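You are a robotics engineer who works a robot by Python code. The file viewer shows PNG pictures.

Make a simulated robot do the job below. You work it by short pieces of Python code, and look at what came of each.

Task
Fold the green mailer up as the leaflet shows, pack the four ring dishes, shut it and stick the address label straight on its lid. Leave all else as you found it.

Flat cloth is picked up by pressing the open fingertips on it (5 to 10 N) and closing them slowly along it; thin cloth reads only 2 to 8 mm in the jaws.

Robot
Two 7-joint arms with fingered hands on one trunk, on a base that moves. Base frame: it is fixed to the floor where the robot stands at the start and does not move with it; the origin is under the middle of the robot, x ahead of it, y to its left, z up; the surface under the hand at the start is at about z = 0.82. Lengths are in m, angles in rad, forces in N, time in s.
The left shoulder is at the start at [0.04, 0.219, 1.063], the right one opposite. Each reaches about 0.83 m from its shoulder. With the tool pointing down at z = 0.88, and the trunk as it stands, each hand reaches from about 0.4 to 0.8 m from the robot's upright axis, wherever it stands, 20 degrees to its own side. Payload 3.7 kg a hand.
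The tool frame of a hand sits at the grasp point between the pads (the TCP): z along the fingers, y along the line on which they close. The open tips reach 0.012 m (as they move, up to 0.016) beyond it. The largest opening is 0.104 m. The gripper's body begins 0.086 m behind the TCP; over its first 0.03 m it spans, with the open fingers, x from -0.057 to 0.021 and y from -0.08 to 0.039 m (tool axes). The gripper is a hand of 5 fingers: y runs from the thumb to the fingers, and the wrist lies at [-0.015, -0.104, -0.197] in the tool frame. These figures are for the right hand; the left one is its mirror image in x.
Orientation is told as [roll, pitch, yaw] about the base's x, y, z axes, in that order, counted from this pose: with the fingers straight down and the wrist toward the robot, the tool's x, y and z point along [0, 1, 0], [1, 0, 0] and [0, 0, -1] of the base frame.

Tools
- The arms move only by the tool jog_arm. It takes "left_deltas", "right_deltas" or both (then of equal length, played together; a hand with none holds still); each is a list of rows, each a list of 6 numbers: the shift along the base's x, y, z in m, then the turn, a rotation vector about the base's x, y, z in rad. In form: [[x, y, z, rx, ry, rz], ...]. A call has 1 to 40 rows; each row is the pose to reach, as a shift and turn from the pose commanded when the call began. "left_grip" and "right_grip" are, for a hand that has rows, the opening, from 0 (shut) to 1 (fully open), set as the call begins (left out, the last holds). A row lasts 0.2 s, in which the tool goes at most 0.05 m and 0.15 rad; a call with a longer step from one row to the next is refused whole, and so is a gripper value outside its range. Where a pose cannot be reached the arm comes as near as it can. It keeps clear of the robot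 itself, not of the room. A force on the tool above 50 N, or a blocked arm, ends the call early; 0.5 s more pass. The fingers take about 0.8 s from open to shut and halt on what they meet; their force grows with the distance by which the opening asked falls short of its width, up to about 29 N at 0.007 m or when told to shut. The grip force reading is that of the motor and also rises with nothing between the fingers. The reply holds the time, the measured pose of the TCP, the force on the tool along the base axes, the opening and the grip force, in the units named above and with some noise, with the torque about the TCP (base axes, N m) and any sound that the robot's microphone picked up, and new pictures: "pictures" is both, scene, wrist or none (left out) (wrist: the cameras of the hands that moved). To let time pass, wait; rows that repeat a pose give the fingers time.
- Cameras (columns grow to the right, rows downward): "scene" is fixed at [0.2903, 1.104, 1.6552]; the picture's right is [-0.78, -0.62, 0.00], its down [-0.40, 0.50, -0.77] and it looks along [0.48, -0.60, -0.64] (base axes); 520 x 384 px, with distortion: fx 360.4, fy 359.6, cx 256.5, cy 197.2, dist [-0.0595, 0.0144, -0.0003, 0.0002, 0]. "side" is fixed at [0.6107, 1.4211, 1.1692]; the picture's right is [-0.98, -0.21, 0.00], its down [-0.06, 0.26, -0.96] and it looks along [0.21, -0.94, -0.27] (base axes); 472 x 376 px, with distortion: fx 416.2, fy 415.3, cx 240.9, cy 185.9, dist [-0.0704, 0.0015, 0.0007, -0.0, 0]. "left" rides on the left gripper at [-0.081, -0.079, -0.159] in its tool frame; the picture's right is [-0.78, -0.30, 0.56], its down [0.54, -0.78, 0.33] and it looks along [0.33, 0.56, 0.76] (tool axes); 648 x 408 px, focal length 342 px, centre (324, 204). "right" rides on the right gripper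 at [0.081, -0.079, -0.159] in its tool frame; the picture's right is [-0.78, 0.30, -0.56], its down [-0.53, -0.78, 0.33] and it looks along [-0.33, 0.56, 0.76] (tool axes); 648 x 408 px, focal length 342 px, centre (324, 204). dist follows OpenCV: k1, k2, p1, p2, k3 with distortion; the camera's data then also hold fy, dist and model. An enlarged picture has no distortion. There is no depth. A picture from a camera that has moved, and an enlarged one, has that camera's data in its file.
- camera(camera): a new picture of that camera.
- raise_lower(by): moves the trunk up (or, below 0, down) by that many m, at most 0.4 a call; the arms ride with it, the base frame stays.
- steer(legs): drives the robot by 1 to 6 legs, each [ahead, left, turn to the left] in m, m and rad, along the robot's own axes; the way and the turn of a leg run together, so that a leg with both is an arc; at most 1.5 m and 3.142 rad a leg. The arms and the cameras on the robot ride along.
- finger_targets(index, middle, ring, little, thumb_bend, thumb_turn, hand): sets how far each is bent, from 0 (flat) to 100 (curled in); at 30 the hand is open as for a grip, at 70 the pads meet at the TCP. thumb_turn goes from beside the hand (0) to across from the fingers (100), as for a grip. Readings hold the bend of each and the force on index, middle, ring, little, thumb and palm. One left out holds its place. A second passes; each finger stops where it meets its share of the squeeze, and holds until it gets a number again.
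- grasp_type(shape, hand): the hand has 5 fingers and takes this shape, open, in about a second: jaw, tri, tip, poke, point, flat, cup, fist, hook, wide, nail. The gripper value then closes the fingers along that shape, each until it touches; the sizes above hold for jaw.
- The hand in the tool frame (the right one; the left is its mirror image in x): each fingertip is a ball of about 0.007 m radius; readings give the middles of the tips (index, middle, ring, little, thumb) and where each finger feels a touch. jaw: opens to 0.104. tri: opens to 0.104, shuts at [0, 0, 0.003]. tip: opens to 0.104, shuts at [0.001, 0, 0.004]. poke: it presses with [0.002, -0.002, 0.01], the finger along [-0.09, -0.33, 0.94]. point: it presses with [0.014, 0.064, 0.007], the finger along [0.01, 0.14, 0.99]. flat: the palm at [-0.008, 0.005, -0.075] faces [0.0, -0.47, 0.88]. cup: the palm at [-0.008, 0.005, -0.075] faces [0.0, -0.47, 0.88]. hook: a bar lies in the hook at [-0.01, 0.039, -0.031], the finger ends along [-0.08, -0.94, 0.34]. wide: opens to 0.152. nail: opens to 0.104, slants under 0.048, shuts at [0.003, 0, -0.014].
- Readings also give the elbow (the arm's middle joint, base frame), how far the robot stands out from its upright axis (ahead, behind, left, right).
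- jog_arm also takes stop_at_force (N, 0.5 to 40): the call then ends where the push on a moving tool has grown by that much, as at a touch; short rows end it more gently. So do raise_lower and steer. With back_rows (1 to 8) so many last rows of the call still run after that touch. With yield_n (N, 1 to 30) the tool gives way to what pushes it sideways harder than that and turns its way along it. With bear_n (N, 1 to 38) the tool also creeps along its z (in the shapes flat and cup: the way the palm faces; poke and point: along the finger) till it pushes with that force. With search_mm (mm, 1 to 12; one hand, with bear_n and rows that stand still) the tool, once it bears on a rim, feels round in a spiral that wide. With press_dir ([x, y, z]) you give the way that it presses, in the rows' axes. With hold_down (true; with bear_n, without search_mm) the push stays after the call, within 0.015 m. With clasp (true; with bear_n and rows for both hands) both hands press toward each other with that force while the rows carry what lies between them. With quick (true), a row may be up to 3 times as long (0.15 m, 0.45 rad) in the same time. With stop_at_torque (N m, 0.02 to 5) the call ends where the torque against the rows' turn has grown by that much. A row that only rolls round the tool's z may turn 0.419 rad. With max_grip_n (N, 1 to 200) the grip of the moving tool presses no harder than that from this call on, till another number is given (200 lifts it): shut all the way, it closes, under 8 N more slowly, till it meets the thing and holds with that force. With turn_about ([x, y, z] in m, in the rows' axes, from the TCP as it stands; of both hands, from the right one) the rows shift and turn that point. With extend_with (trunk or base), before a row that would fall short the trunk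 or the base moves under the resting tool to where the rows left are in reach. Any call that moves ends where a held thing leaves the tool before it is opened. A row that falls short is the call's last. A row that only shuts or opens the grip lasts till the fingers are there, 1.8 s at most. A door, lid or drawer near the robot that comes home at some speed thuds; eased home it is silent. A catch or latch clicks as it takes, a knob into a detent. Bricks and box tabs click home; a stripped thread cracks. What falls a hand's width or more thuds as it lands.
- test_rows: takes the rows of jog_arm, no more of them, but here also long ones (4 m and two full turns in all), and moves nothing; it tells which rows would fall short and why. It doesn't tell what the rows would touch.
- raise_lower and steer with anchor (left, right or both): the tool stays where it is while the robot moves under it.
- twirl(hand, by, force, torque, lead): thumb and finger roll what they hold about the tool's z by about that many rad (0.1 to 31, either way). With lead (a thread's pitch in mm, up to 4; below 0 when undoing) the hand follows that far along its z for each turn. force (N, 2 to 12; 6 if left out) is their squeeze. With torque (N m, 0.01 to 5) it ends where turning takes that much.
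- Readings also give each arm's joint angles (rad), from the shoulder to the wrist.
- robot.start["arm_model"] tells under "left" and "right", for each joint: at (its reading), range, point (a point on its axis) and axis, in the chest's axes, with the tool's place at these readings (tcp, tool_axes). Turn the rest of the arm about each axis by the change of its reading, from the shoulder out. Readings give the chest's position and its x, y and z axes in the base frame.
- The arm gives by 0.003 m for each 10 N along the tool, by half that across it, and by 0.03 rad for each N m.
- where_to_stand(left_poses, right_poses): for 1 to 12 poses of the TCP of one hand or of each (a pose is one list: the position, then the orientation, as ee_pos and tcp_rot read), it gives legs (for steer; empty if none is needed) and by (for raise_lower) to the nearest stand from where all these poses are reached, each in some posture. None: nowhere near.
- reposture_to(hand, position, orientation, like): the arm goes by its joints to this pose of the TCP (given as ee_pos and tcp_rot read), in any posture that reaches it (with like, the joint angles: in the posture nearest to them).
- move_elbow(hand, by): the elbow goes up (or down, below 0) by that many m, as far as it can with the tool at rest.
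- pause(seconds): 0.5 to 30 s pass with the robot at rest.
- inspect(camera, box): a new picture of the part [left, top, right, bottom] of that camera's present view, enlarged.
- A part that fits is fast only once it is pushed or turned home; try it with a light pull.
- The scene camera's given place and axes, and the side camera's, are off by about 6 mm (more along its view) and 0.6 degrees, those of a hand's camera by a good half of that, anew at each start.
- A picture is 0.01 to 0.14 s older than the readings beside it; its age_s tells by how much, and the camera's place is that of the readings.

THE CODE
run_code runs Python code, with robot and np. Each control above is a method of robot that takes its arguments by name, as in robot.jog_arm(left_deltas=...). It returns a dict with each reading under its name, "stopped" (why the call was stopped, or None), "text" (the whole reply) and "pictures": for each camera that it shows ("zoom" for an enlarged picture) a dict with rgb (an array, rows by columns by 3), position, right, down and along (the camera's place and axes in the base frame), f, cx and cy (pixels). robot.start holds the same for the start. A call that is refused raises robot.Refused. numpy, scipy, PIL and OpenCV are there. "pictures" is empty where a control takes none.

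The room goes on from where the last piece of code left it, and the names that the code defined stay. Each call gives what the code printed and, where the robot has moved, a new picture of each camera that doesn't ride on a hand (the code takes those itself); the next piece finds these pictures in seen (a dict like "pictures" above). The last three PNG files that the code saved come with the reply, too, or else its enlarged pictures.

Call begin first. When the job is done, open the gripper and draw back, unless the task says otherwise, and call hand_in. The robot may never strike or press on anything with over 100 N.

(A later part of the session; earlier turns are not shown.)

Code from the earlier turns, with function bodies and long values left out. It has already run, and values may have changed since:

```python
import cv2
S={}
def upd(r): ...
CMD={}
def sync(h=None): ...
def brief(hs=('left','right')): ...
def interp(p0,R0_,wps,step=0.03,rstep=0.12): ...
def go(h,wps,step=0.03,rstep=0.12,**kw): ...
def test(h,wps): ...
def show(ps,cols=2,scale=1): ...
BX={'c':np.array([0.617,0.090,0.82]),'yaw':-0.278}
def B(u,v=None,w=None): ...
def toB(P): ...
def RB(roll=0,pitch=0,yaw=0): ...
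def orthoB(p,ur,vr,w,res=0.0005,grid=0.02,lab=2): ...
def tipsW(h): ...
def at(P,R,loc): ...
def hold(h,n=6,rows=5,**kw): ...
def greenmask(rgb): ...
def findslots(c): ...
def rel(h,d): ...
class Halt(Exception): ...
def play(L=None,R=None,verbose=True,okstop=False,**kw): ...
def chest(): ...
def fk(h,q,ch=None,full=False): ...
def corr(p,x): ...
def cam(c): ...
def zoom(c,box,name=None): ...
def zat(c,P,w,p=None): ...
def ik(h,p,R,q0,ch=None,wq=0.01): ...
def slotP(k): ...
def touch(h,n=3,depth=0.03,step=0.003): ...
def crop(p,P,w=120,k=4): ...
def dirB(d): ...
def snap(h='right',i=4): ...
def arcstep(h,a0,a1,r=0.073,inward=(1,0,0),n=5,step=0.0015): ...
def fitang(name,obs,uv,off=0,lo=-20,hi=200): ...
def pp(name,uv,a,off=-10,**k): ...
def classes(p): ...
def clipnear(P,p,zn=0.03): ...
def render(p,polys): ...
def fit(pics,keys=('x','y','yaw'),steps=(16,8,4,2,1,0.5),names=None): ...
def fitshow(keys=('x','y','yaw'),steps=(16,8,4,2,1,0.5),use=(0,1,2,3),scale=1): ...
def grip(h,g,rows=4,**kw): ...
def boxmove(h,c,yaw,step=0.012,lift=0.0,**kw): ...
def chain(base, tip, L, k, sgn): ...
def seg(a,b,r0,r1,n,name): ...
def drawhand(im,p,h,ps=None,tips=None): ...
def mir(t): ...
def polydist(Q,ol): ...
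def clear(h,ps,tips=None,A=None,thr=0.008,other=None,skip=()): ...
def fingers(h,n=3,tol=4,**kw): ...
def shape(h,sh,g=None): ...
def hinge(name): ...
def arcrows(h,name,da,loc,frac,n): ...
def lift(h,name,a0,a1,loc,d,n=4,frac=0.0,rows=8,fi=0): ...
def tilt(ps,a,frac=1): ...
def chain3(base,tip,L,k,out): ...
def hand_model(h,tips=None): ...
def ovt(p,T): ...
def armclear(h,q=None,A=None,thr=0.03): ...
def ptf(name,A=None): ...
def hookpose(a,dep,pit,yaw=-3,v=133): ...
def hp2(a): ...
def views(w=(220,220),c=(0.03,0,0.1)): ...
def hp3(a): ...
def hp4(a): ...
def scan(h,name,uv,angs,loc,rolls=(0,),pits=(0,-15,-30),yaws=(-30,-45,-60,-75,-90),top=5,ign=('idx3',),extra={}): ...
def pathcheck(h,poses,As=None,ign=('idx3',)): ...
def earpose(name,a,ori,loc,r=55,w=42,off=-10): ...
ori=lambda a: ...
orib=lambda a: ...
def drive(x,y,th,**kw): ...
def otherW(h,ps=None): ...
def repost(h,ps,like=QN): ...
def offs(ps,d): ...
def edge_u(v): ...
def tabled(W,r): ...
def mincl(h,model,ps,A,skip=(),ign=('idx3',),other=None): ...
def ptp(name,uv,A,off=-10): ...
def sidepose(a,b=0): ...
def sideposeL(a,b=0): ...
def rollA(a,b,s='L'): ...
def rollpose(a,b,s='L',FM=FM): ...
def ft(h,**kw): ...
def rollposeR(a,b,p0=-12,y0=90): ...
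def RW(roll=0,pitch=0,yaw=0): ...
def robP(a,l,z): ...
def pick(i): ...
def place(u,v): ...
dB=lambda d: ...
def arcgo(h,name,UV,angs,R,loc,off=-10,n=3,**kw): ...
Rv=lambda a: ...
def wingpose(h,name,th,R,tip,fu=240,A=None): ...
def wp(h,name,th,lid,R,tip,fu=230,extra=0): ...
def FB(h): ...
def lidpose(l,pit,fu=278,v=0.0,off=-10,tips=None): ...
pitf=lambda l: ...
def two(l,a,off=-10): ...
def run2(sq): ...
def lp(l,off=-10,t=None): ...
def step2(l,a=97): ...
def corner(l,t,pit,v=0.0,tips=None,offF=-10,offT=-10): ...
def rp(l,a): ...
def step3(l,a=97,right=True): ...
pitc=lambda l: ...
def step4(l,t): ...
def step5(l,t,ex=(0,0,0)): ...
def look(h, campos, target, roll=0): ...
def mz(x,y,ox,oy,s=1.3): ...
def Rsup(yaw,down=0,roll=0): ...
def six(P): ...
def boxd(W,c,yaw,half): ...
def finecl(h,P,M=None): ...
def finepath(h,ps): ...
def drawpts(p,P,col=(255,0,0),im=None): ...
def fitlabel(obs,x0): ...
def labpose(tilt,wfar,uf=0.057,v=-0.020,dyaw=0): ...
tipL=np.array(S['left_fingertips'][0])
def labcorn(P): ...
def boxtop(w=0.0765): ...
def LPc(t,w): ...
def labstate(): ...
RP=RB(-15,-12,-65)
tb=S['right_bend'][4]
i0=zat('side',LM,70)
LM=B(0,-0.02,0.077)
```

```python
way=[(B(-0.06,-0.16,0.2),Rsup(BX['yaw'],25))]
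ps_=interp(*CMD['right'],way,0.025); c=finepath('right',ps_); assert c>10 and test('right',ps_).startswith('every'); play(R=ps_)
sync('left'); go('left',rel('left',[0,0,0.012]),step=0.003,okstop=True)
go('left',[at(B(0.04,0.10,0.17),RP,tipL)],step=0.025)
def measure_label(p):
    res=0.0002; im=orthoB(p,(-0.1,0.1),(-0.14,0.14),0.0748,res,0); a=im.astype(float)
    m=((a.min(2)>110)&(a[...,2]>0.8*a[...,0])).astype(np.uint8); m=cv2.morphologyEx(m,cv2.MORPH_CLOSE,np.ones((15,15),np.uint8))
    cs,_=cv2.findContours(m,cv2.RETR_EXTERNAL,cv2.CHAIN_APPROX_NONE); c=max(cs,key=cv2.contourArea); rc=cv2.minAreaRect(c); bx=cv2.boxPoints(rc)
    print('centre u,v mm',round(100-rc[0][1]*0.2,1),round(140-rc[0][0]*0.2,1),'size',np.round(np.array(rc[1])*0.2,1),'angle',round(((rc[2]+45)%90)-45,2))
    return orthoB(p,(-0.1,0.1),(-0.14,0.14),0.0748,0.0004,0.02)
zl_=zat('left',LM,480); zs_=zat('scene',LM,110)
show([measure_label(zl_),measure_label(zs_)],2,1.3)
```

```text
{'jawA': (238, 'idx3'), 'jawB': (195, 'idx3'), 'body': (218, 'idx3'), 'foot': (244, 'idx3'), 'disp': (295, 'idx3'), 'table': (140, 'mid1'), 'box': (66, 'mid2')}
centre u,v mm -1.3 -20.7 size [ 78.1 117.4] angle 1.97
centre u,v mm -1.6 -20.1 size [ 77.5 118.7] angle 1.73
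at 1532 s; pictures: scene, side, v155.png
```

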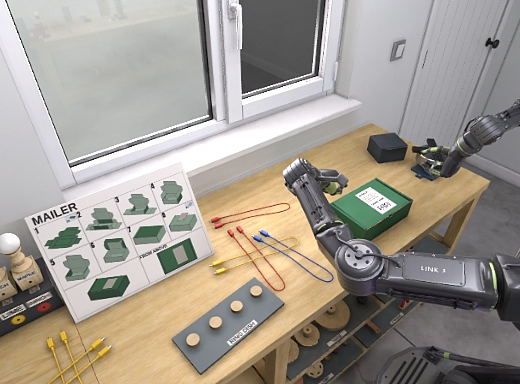

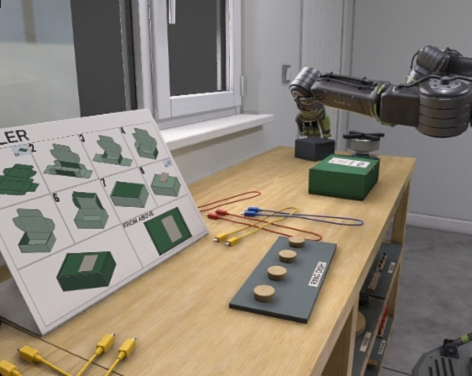

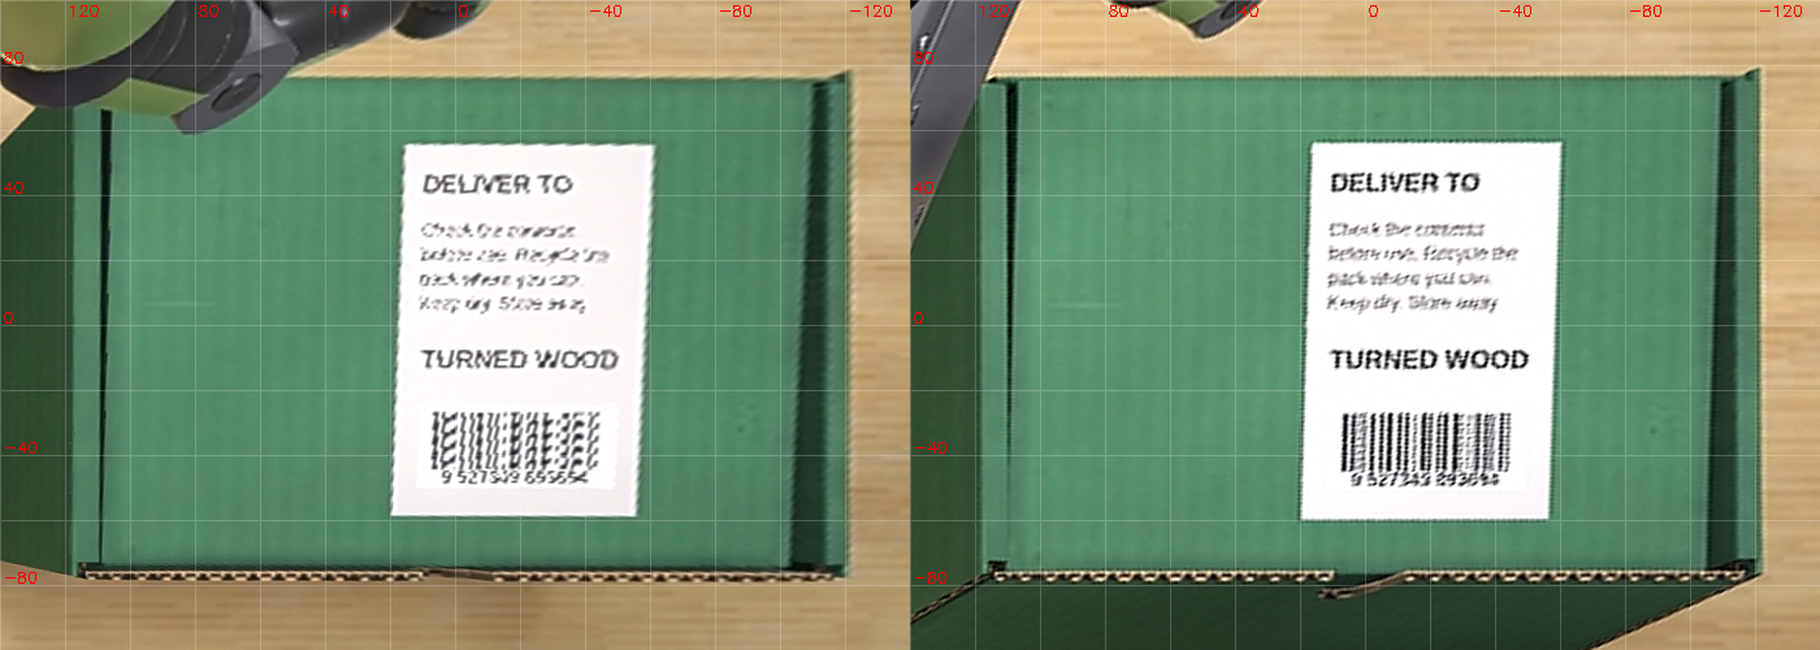

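```python
shape('left','poke'); upd(robot.pause(seconds=0.6)); tipL=np.array(S['left_fingertips'][0]); print(S['left_fingertips'])
RP=RB(0,0,-40)
pts=[(0,-0.02),(0.045,-0.02),(0.045,0.007),(0,0.007),(-0.046,0.007),(-0.046,-0.02),(-0.046,-0.047),(0,-0.047),(0.045,-0.047)]
allp=[at(B(u,v,w),RP,tipL) for u,v in pts for w in (0.095,0.08)]
print(test('left',allp)[:120]); pathcheck('left',[at(B(u,v,0.086),RP,tipL) for u,v in pts])
ps_=interp(*CMD['left'],[at(B(0,0.02,0.13),RP,tipL),allp[0]],0.025); c,ok=pathcheck('left',ps_); assert ok and c>0.004
play(L=ps_)
def press(u,v,n=9):
    go('left',[at(B(u,v,0.094),RP,tipL)],step=0.015)
    r=go('left',[at(B(u,v,0.072),RP,tipL)],step=0.0015,stop_at_force=3,okstop=True,verbose=False)
    sync('left'); r=play(L=[CMD['left']]*6,bear_n=n,press_dir=[0,0,-1],okstop=True)
    print((u,v),toB(tipsW('left'))[0],FB('left'),S['left_finger forces'])
    sync('left'); go('left',rel('left',[0,0,0.013]),step=0.004,okstop=True)
press(*pts[0]); 
show([cam('left'),zat('side',LM,90)],2,1.2)
```

```text
[[-0.0028, -0.0006, 0.0015], [0.0092, -0.0045, -0.0469], [0.0249, -0.0071, -0.0553], [0.0376, -0.0077, -0.0626], [-0.0055, -0.0027, -0.0414]]
every row is in reach
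left fingertips at the last pose, as now bent (base frame): [[0.584, 0.116, 0.898], [0.592, 0.125,
  check left 0.8 ('idx3-lid', 1) every row is in reach
  check left 10.5 ('idx3-lid', 8) every row is in reach
(0, -0.02) [-0.0004 -0.0169  0.083 ] [-0.5  0.4 10.1] [10.0, 0.0, 0.0, 0.0, 0.1, 0.1]
  !! left off by 0.0070 m 0.006 rad
at 1544 s; pictures: scene, side, v156.png
```

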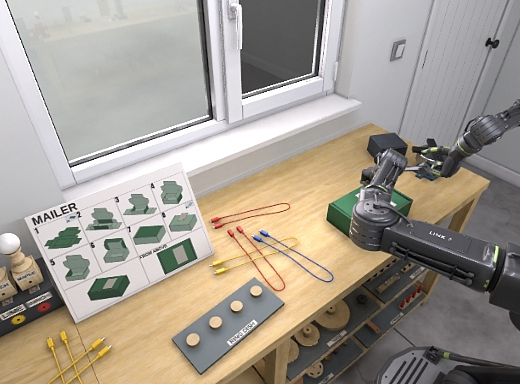

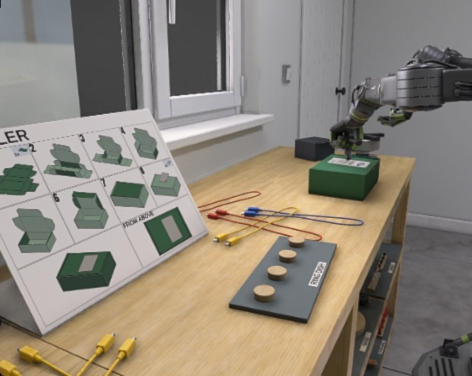

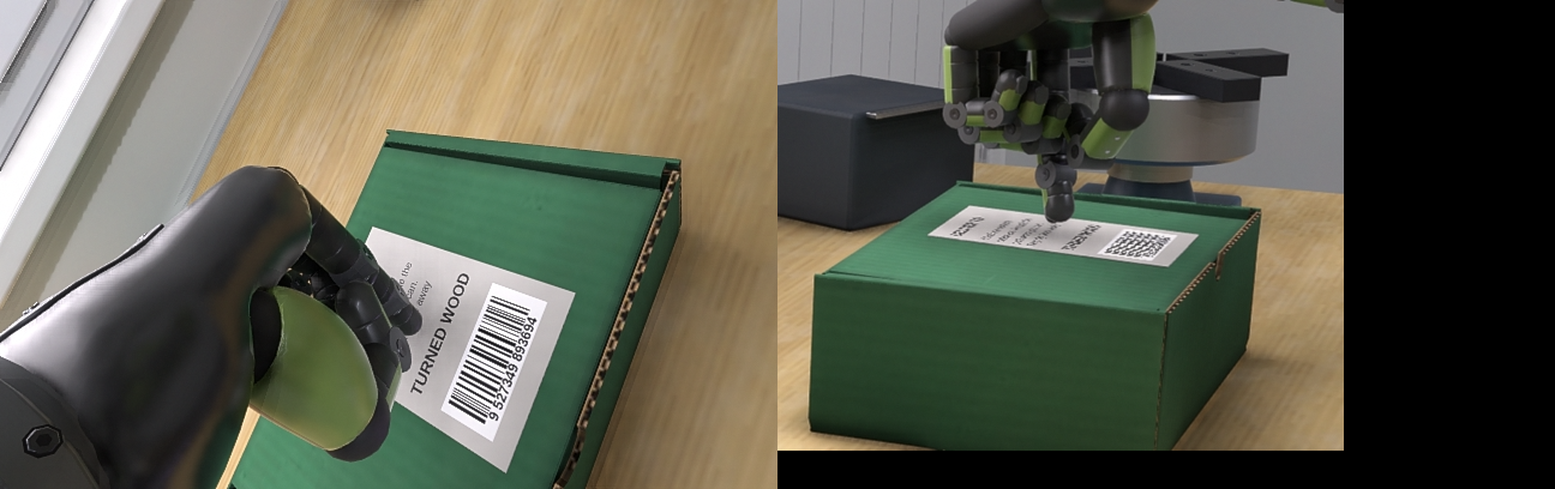

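```python
def press(u,v,n=9):
    t=toB(tipsW('left'))[0]
    go('left',[at(B(t[0],t[1],0.101),RP,tipL),at(B(u,v,0.099),RP,tipL),at(B(u,v,0.091),RP,tipL)],step=0.012)
    r=go('left',[at(B(u,v,0.072),RP,tipL)],step=0.0015,stop_at_force=3,okstop=True,verbose=False)
    sync('left'); r=play(L=[CMD['left']]*6,bear_n=n,press_dir=[0,0,-1],okstop=True)
    print((u,v),toB(tipsW('left'))[0],FB('left'),S['left_finger forces'][0])
    sync('left'); go('left',rel('left',[0,0,0.02]),step=0.005,okstop=True,verbose=False)
for p_ in pts[1:]: press(*p_)
go('left',[at(B(0.0,0.06,0.17),RP,tipL)],step=0.025)
zl_=zat('left',LM,480); zs_=zat('scene',LM,110)
show([measure_label(zl_),zl_,zat('side',LM,90),zs_],2,1.2)
```

```text
!! left off by 0.0076 m 0.004 rad
(0.045, -0.02) [ 0.0436 -0.02    0.0832] [-0.4  0.1  9.1] 9.3
  !! left off by 0.0074 m 0.011 rad
(0.045, 0.007) [0.0435 0.0076 0.0824] [-0.9  1.8  9.3] 9.7
(0, 0.007) [-0.0007  0.006   0.0814] [-0.6  1.1 10.4] 9.8
  !! left off by 0.0060 m 0.009 rad
(-0.046, 0.007) [-0.0458  0.0072  0.0812] [-0.5 -0.4  8.1] 8.4
  !! left off by 0.0064 m 0.006 rad
(-0.046, -0.02) [-0.0461 -0.0203  0.0795] [-1.3  1.2  9.7] 9.8
  !! left off by 0.0063 m 0.010 rad
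(-0.046, -0.047) [-0.0462 -0.0466  0.0817] [0.1 2.3 9.9] 9.9
  !! left off by 0.0073 m 0.006 rad
  !! left off by 0.0076 m 0.005 rad
(0, -0.047) [-0.0023 -0.0456  0.0799] [ 1.  -1.2  8.9] 8.8
(0.045, -0.047) [ 0.0476 -0.0461  0.0818] [ 1.6  1.4 10.1] 9.6
  !! left off by 0.0073 m 0.008 rad
centre u,v mm -1.2 -20.8 size [ 77.  116.1] angle 0.38
at 1592 s; pictures: scene, side, v157.png
```

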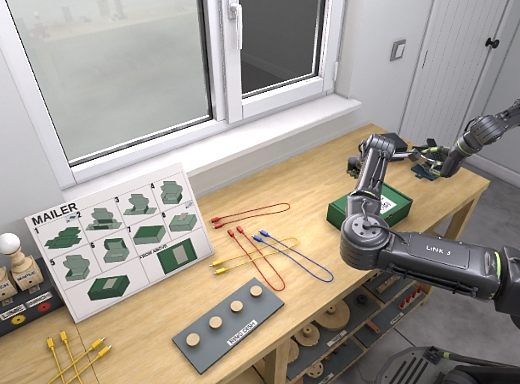

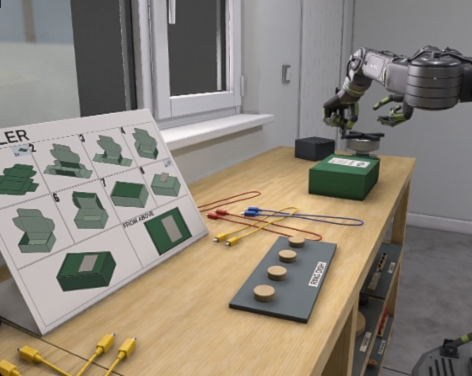

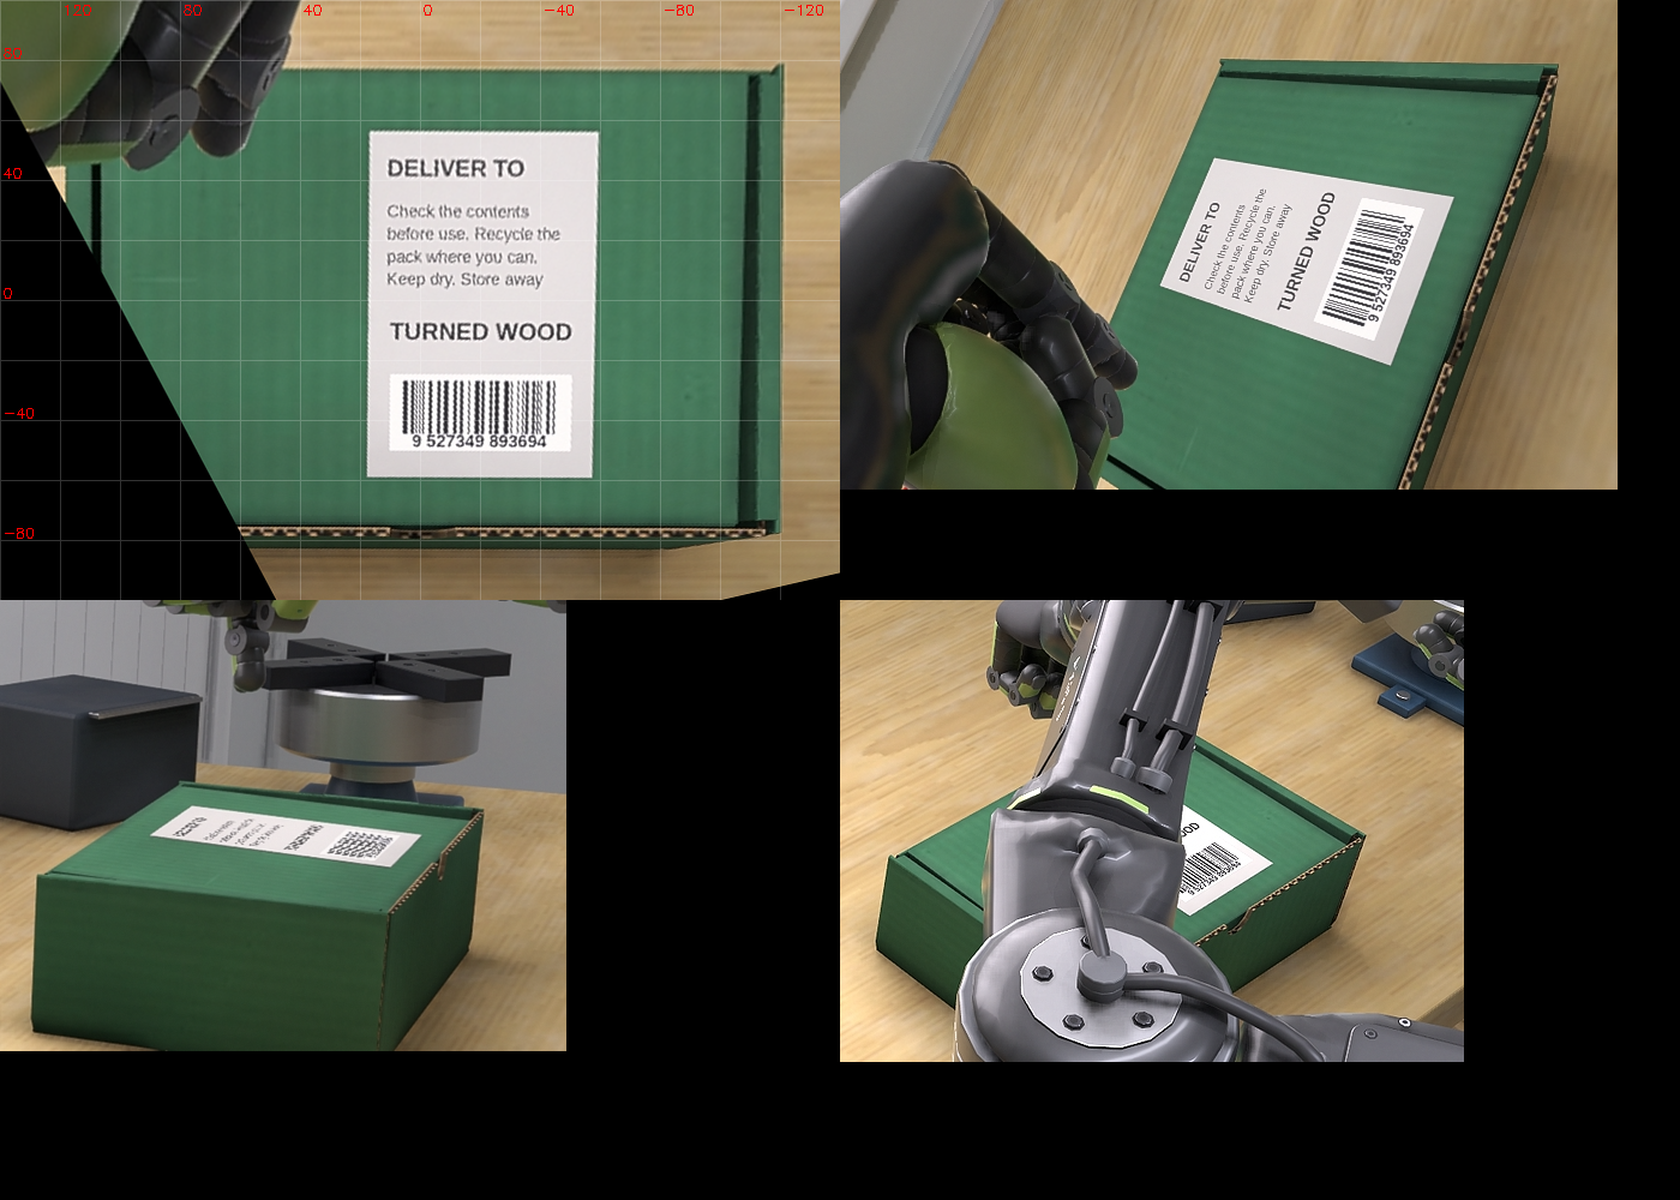

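```python
r = robot.pause(seconds=0.5)
print(r['text'])
```

```text
t: 1592.2
left_ee_pos: [0.5733, 0.2337, 0.9855]
left_tcp_rot: [-0.003, 0.008, -0.952]
left_contact_force: [0.1, -0.6, 0.0]
left_mean force: [-0.25, 0.18, -0.35]
left_torque: [0.0, -0.01, -0.02]
left_gripper_width: 0.0
left_gripper_force: 0.1
left_shape: poke
left_bend: [71.0, 93.0, 95.0, 96.0, 100.0, 100.0]
left_finger forces: [0.0, 0.0, 0.0, 0.1, 0.0, 0.0]
left_fingertips: [[-0.0023, 0.0006, 0.0034], [0.0092, -0.0045, -0.0469], [0.0249, -0.0071, -0.0553], [0.0376, -0.0077, -0.0626], [-0.0055, -0.0027, -0.0414]]
left_joint angles: [1.497, 0.417, -1.401, 1.614, 1.285, -1.112, 0.38]
left_elbow: [0.4263, 0.6017, 1.1449]
right_ee_pos: [0.4543, 0.0316, 1.0215]
right_tcp_rot: [0.003, 1.134, 2.886]
right_contact_force: [0.5, -1.1, 0.3]
right_mean force: [-0.16, 0.31, 0.2]
right_torque: [-0.01, -0.01, 0.01]
right_gripper_width: 0.0226
right_gripper_force: 0.1
right_shape: fingers
right_bend: [70.0, 70.0, 100.0, 100.0, 58.0, 100.0]
right_finger forces: [0.0, 0.1, 0.0, 0.0, 0.0, 0.0]
right_fingertips: [[0.0095, 0.003, 0.0038], [-0.0089, 0.0057, 0.0022], [-0.0246, -0.0039, -0.0647], [-0.0371, -0.0046, -0.071], [-0.0027, -0.0307, 0.003]]
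right_joint angles: [1.719, 1.03, -1.578, 2.405, 1.22, -1.573, -1.621]
right_elbow: [0.2191, -0.1906, 1.1905]
trunk travel left (down, up): [-0.401, 0.07]
robot x, y, heading: [0.0532, 0.3099, -0.11]
stands out: [0.586, 0.343, 0.396, 0.543]
chest position: [0.0564, 0.3085, 1.1635]
chest axes: [[0.9942, -0.1074, -0.0022], [0.1074, 0.9942, 0.0009], [0.0021, -0.0011, 1.0]]
at 1592 s; pictures: scene, side
```

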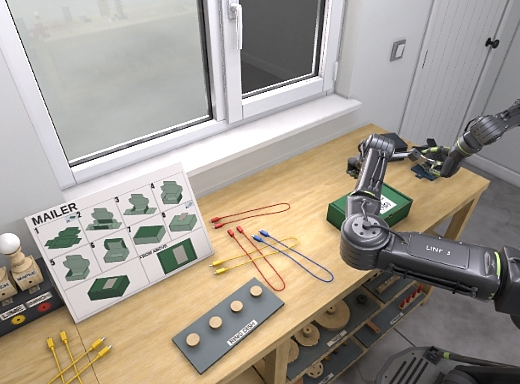

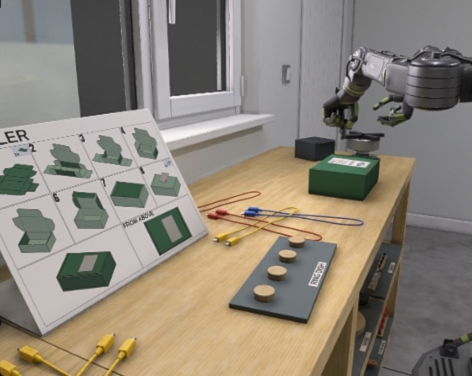

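```python
upd(r); sync()
pl,Rl=CMD['left']; pr,Rr=CMD['right']
print(toB(pl),toB(pr))
wl=[(pl+[0,0,0.09],Rl),(B(-0.02,0.35,0.28),Rl)]
wr=[(pr+[0,0,0.06],Rr),(B(-0.04,-0.20,0.28),Rr)]
print(test('left',wl)); print(test('right',wr))
```

```text
[0.0031 0.0654 0.165 ] [-0.0604 -0.1603  0.201 ]
every row is in reach
left fingertips at the last pose, as now bent (base frame): [[0.619, 0.51, 1.1], [0.625, 0.52, 1.15], [0.637, 0.532, 1.158], [0.647, 0.54, 1.165], [0.614, 0.511, 1.144]]
every row is in reach
right fingertips at the last pose, as now bent (base frame): [[0.464, -0.021, 1.095], [0.467, -0.003, 1.094], [0.415, 0.027, 1.131], [0.414, 0.04, 1.134], [0.48, -0.013, 1.127]]
at 1592 s; pictures: scene, side
```

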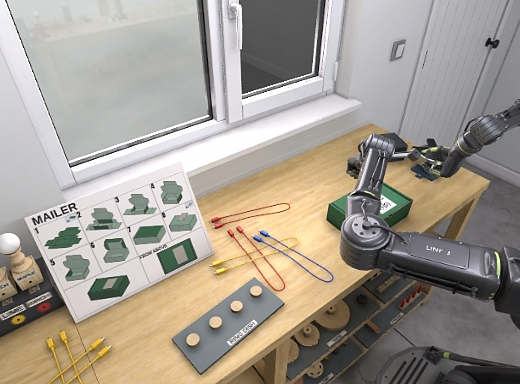

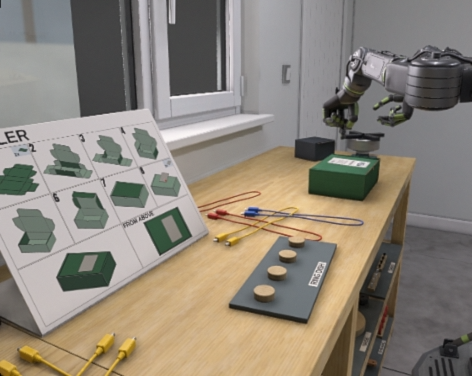

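```python
r=go('right',wr); print(r['stopped'] if isinstance(r,dict) else r)
r=go('left',[wl[0]]); 
L1=cam('left')
r=go('left',[wl[1]]); print(r['stopped'] if isinstance(r,dict) else r)
shape('left','jaw',1.0); shape('right','jaw',1.0)
print(S['left_gripper_width'],S['right_gripper_width'],S['left_ee_pos'],S['right_ee_pos'])
show([L1,cam('right'),zat('scene',B(0,0,0.04),130),zat('side',B(0,0,0.04),130)],2,1)
```

```text
None
  !! left off by 0.0070 m 0.002 rad
None
  !! left off by 0.0066 m 0.000 rad
0.0973 0.1027 [0.6198, 0.5101, 1.1049] [0.4635, -0.0115, 1.0999]
at 1605 s; pictures: scene, side, v158.png
```

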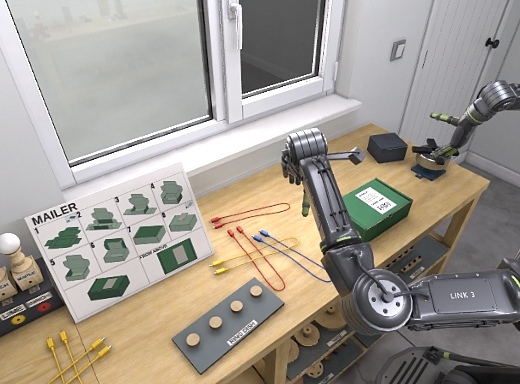

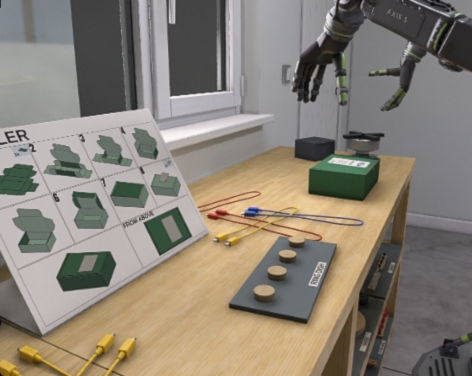

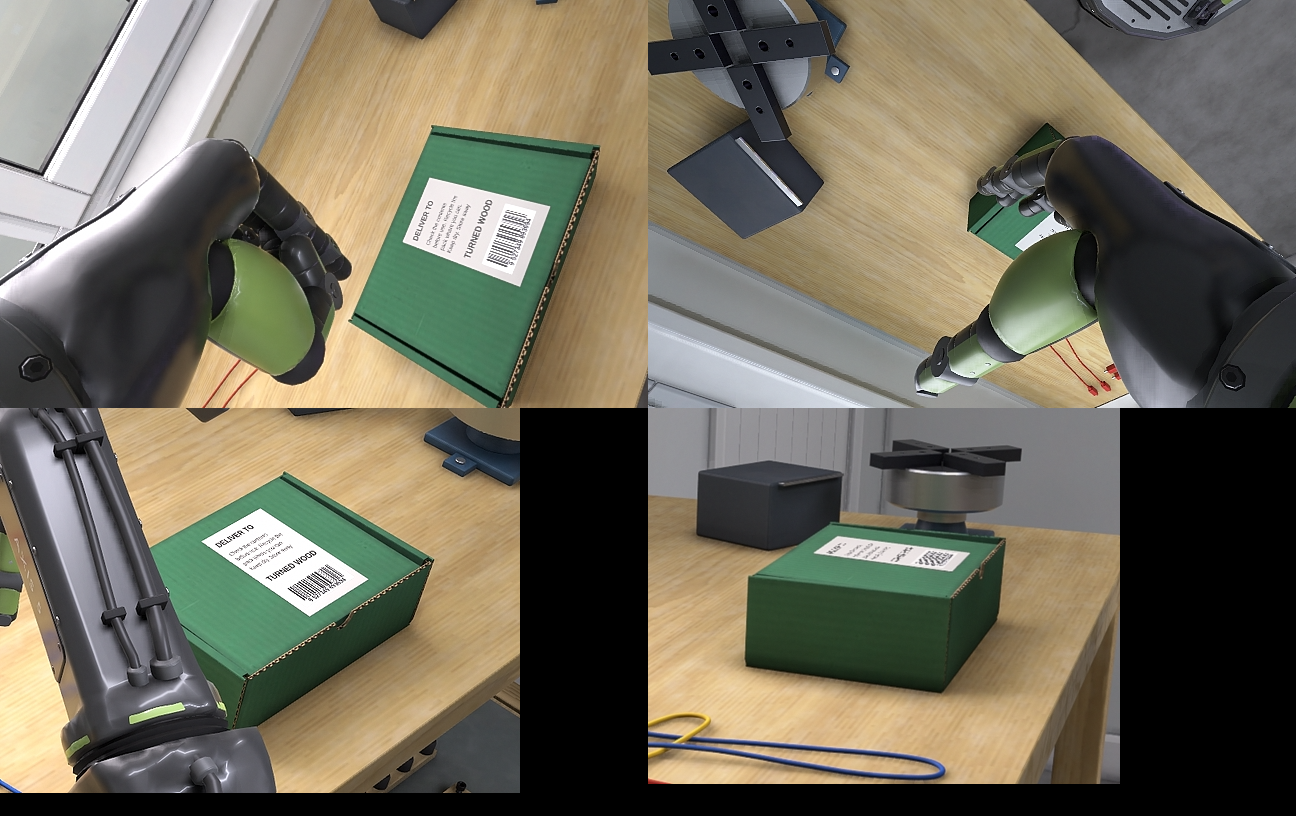

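```python
r=upd(robot.steer(legs=[[-0.2,0,0]])); sync(); print(r['stopped'],S['robot x, y, heading'])
robot.pause(seconds=3)
a=cam('scene'); b=cam('side')
show([robot.start['pictures']['scene'],a,robot.start['pictures']['side'],b],2,1.2)
z1=zoom('scene',[75,205,215,308]); z2=zat('scene',B(0,0,0.04),130)
show([z1,z2],2,1.2)
```

```text
None [-0.1441, 0.3285, -0.111]
at 1617 s; pictures: scene, side, v159.png, v160.png
```

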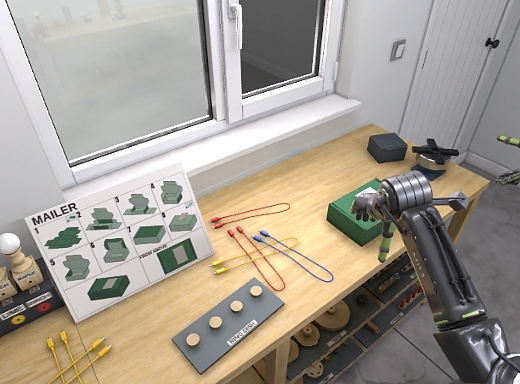

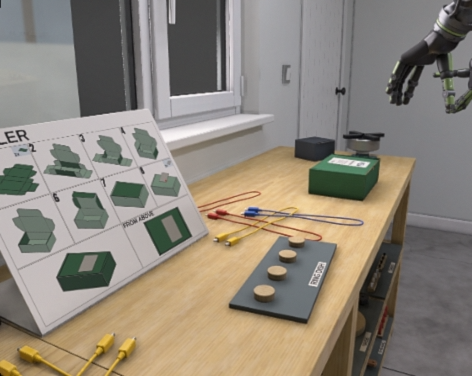

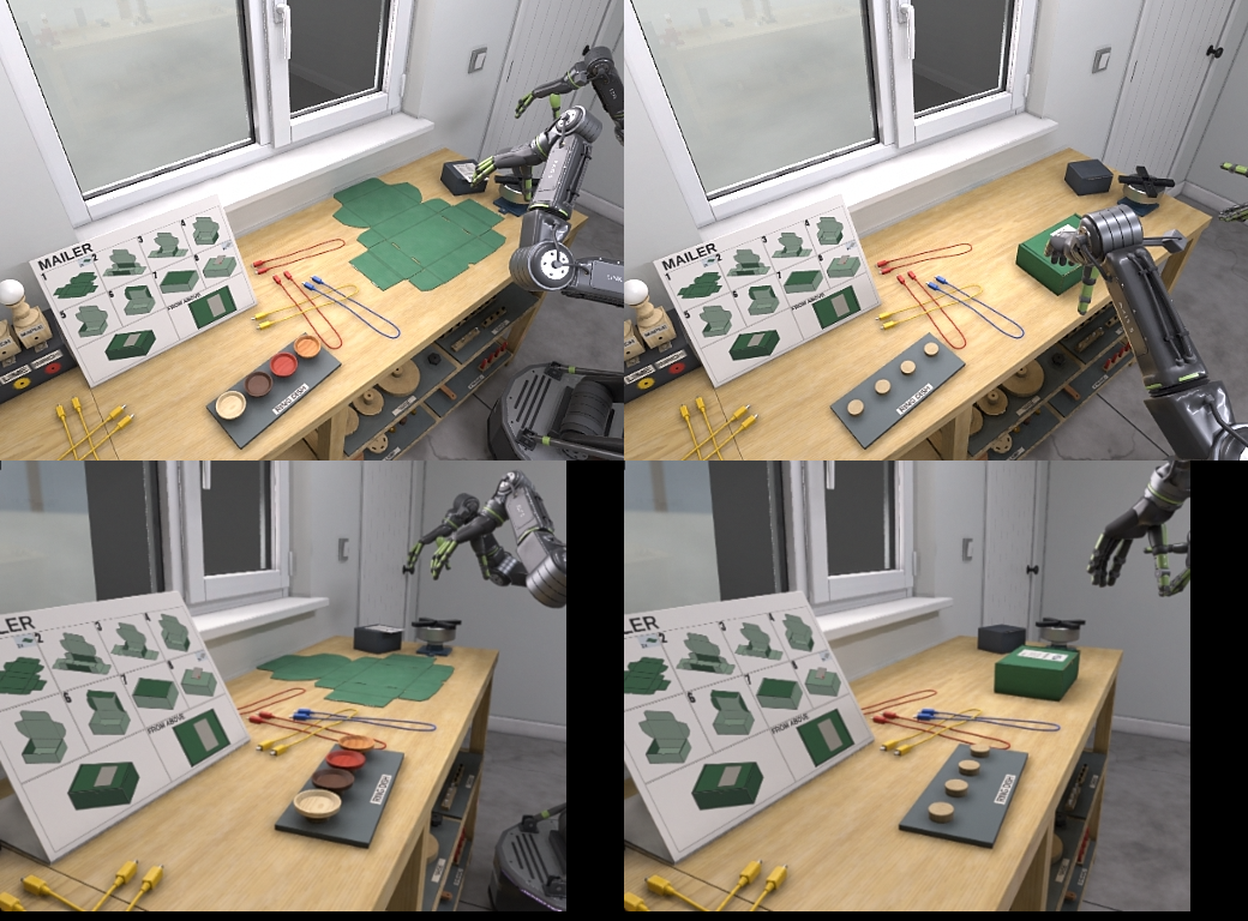

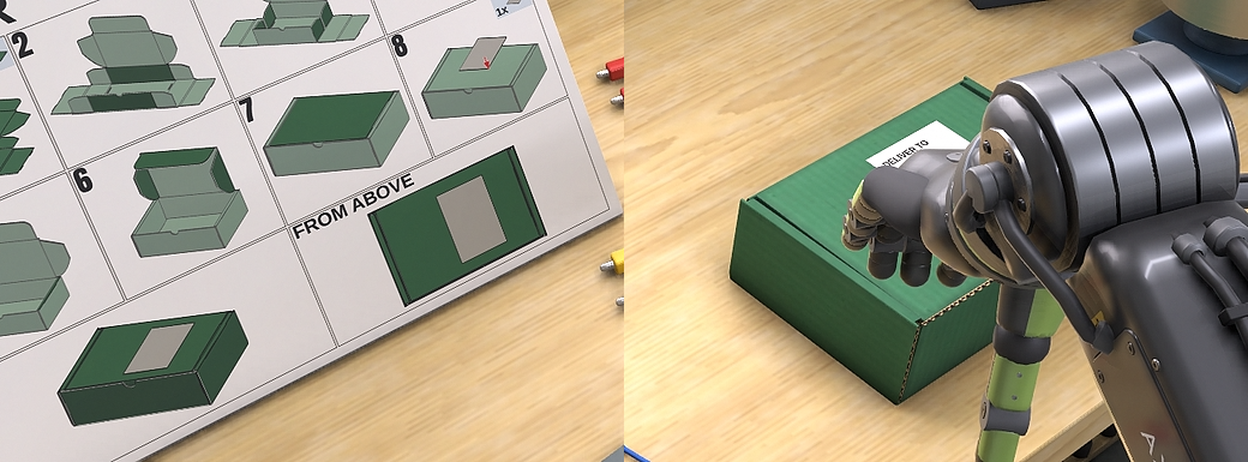

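Request:
hand_in()

```text
Handed in.
```

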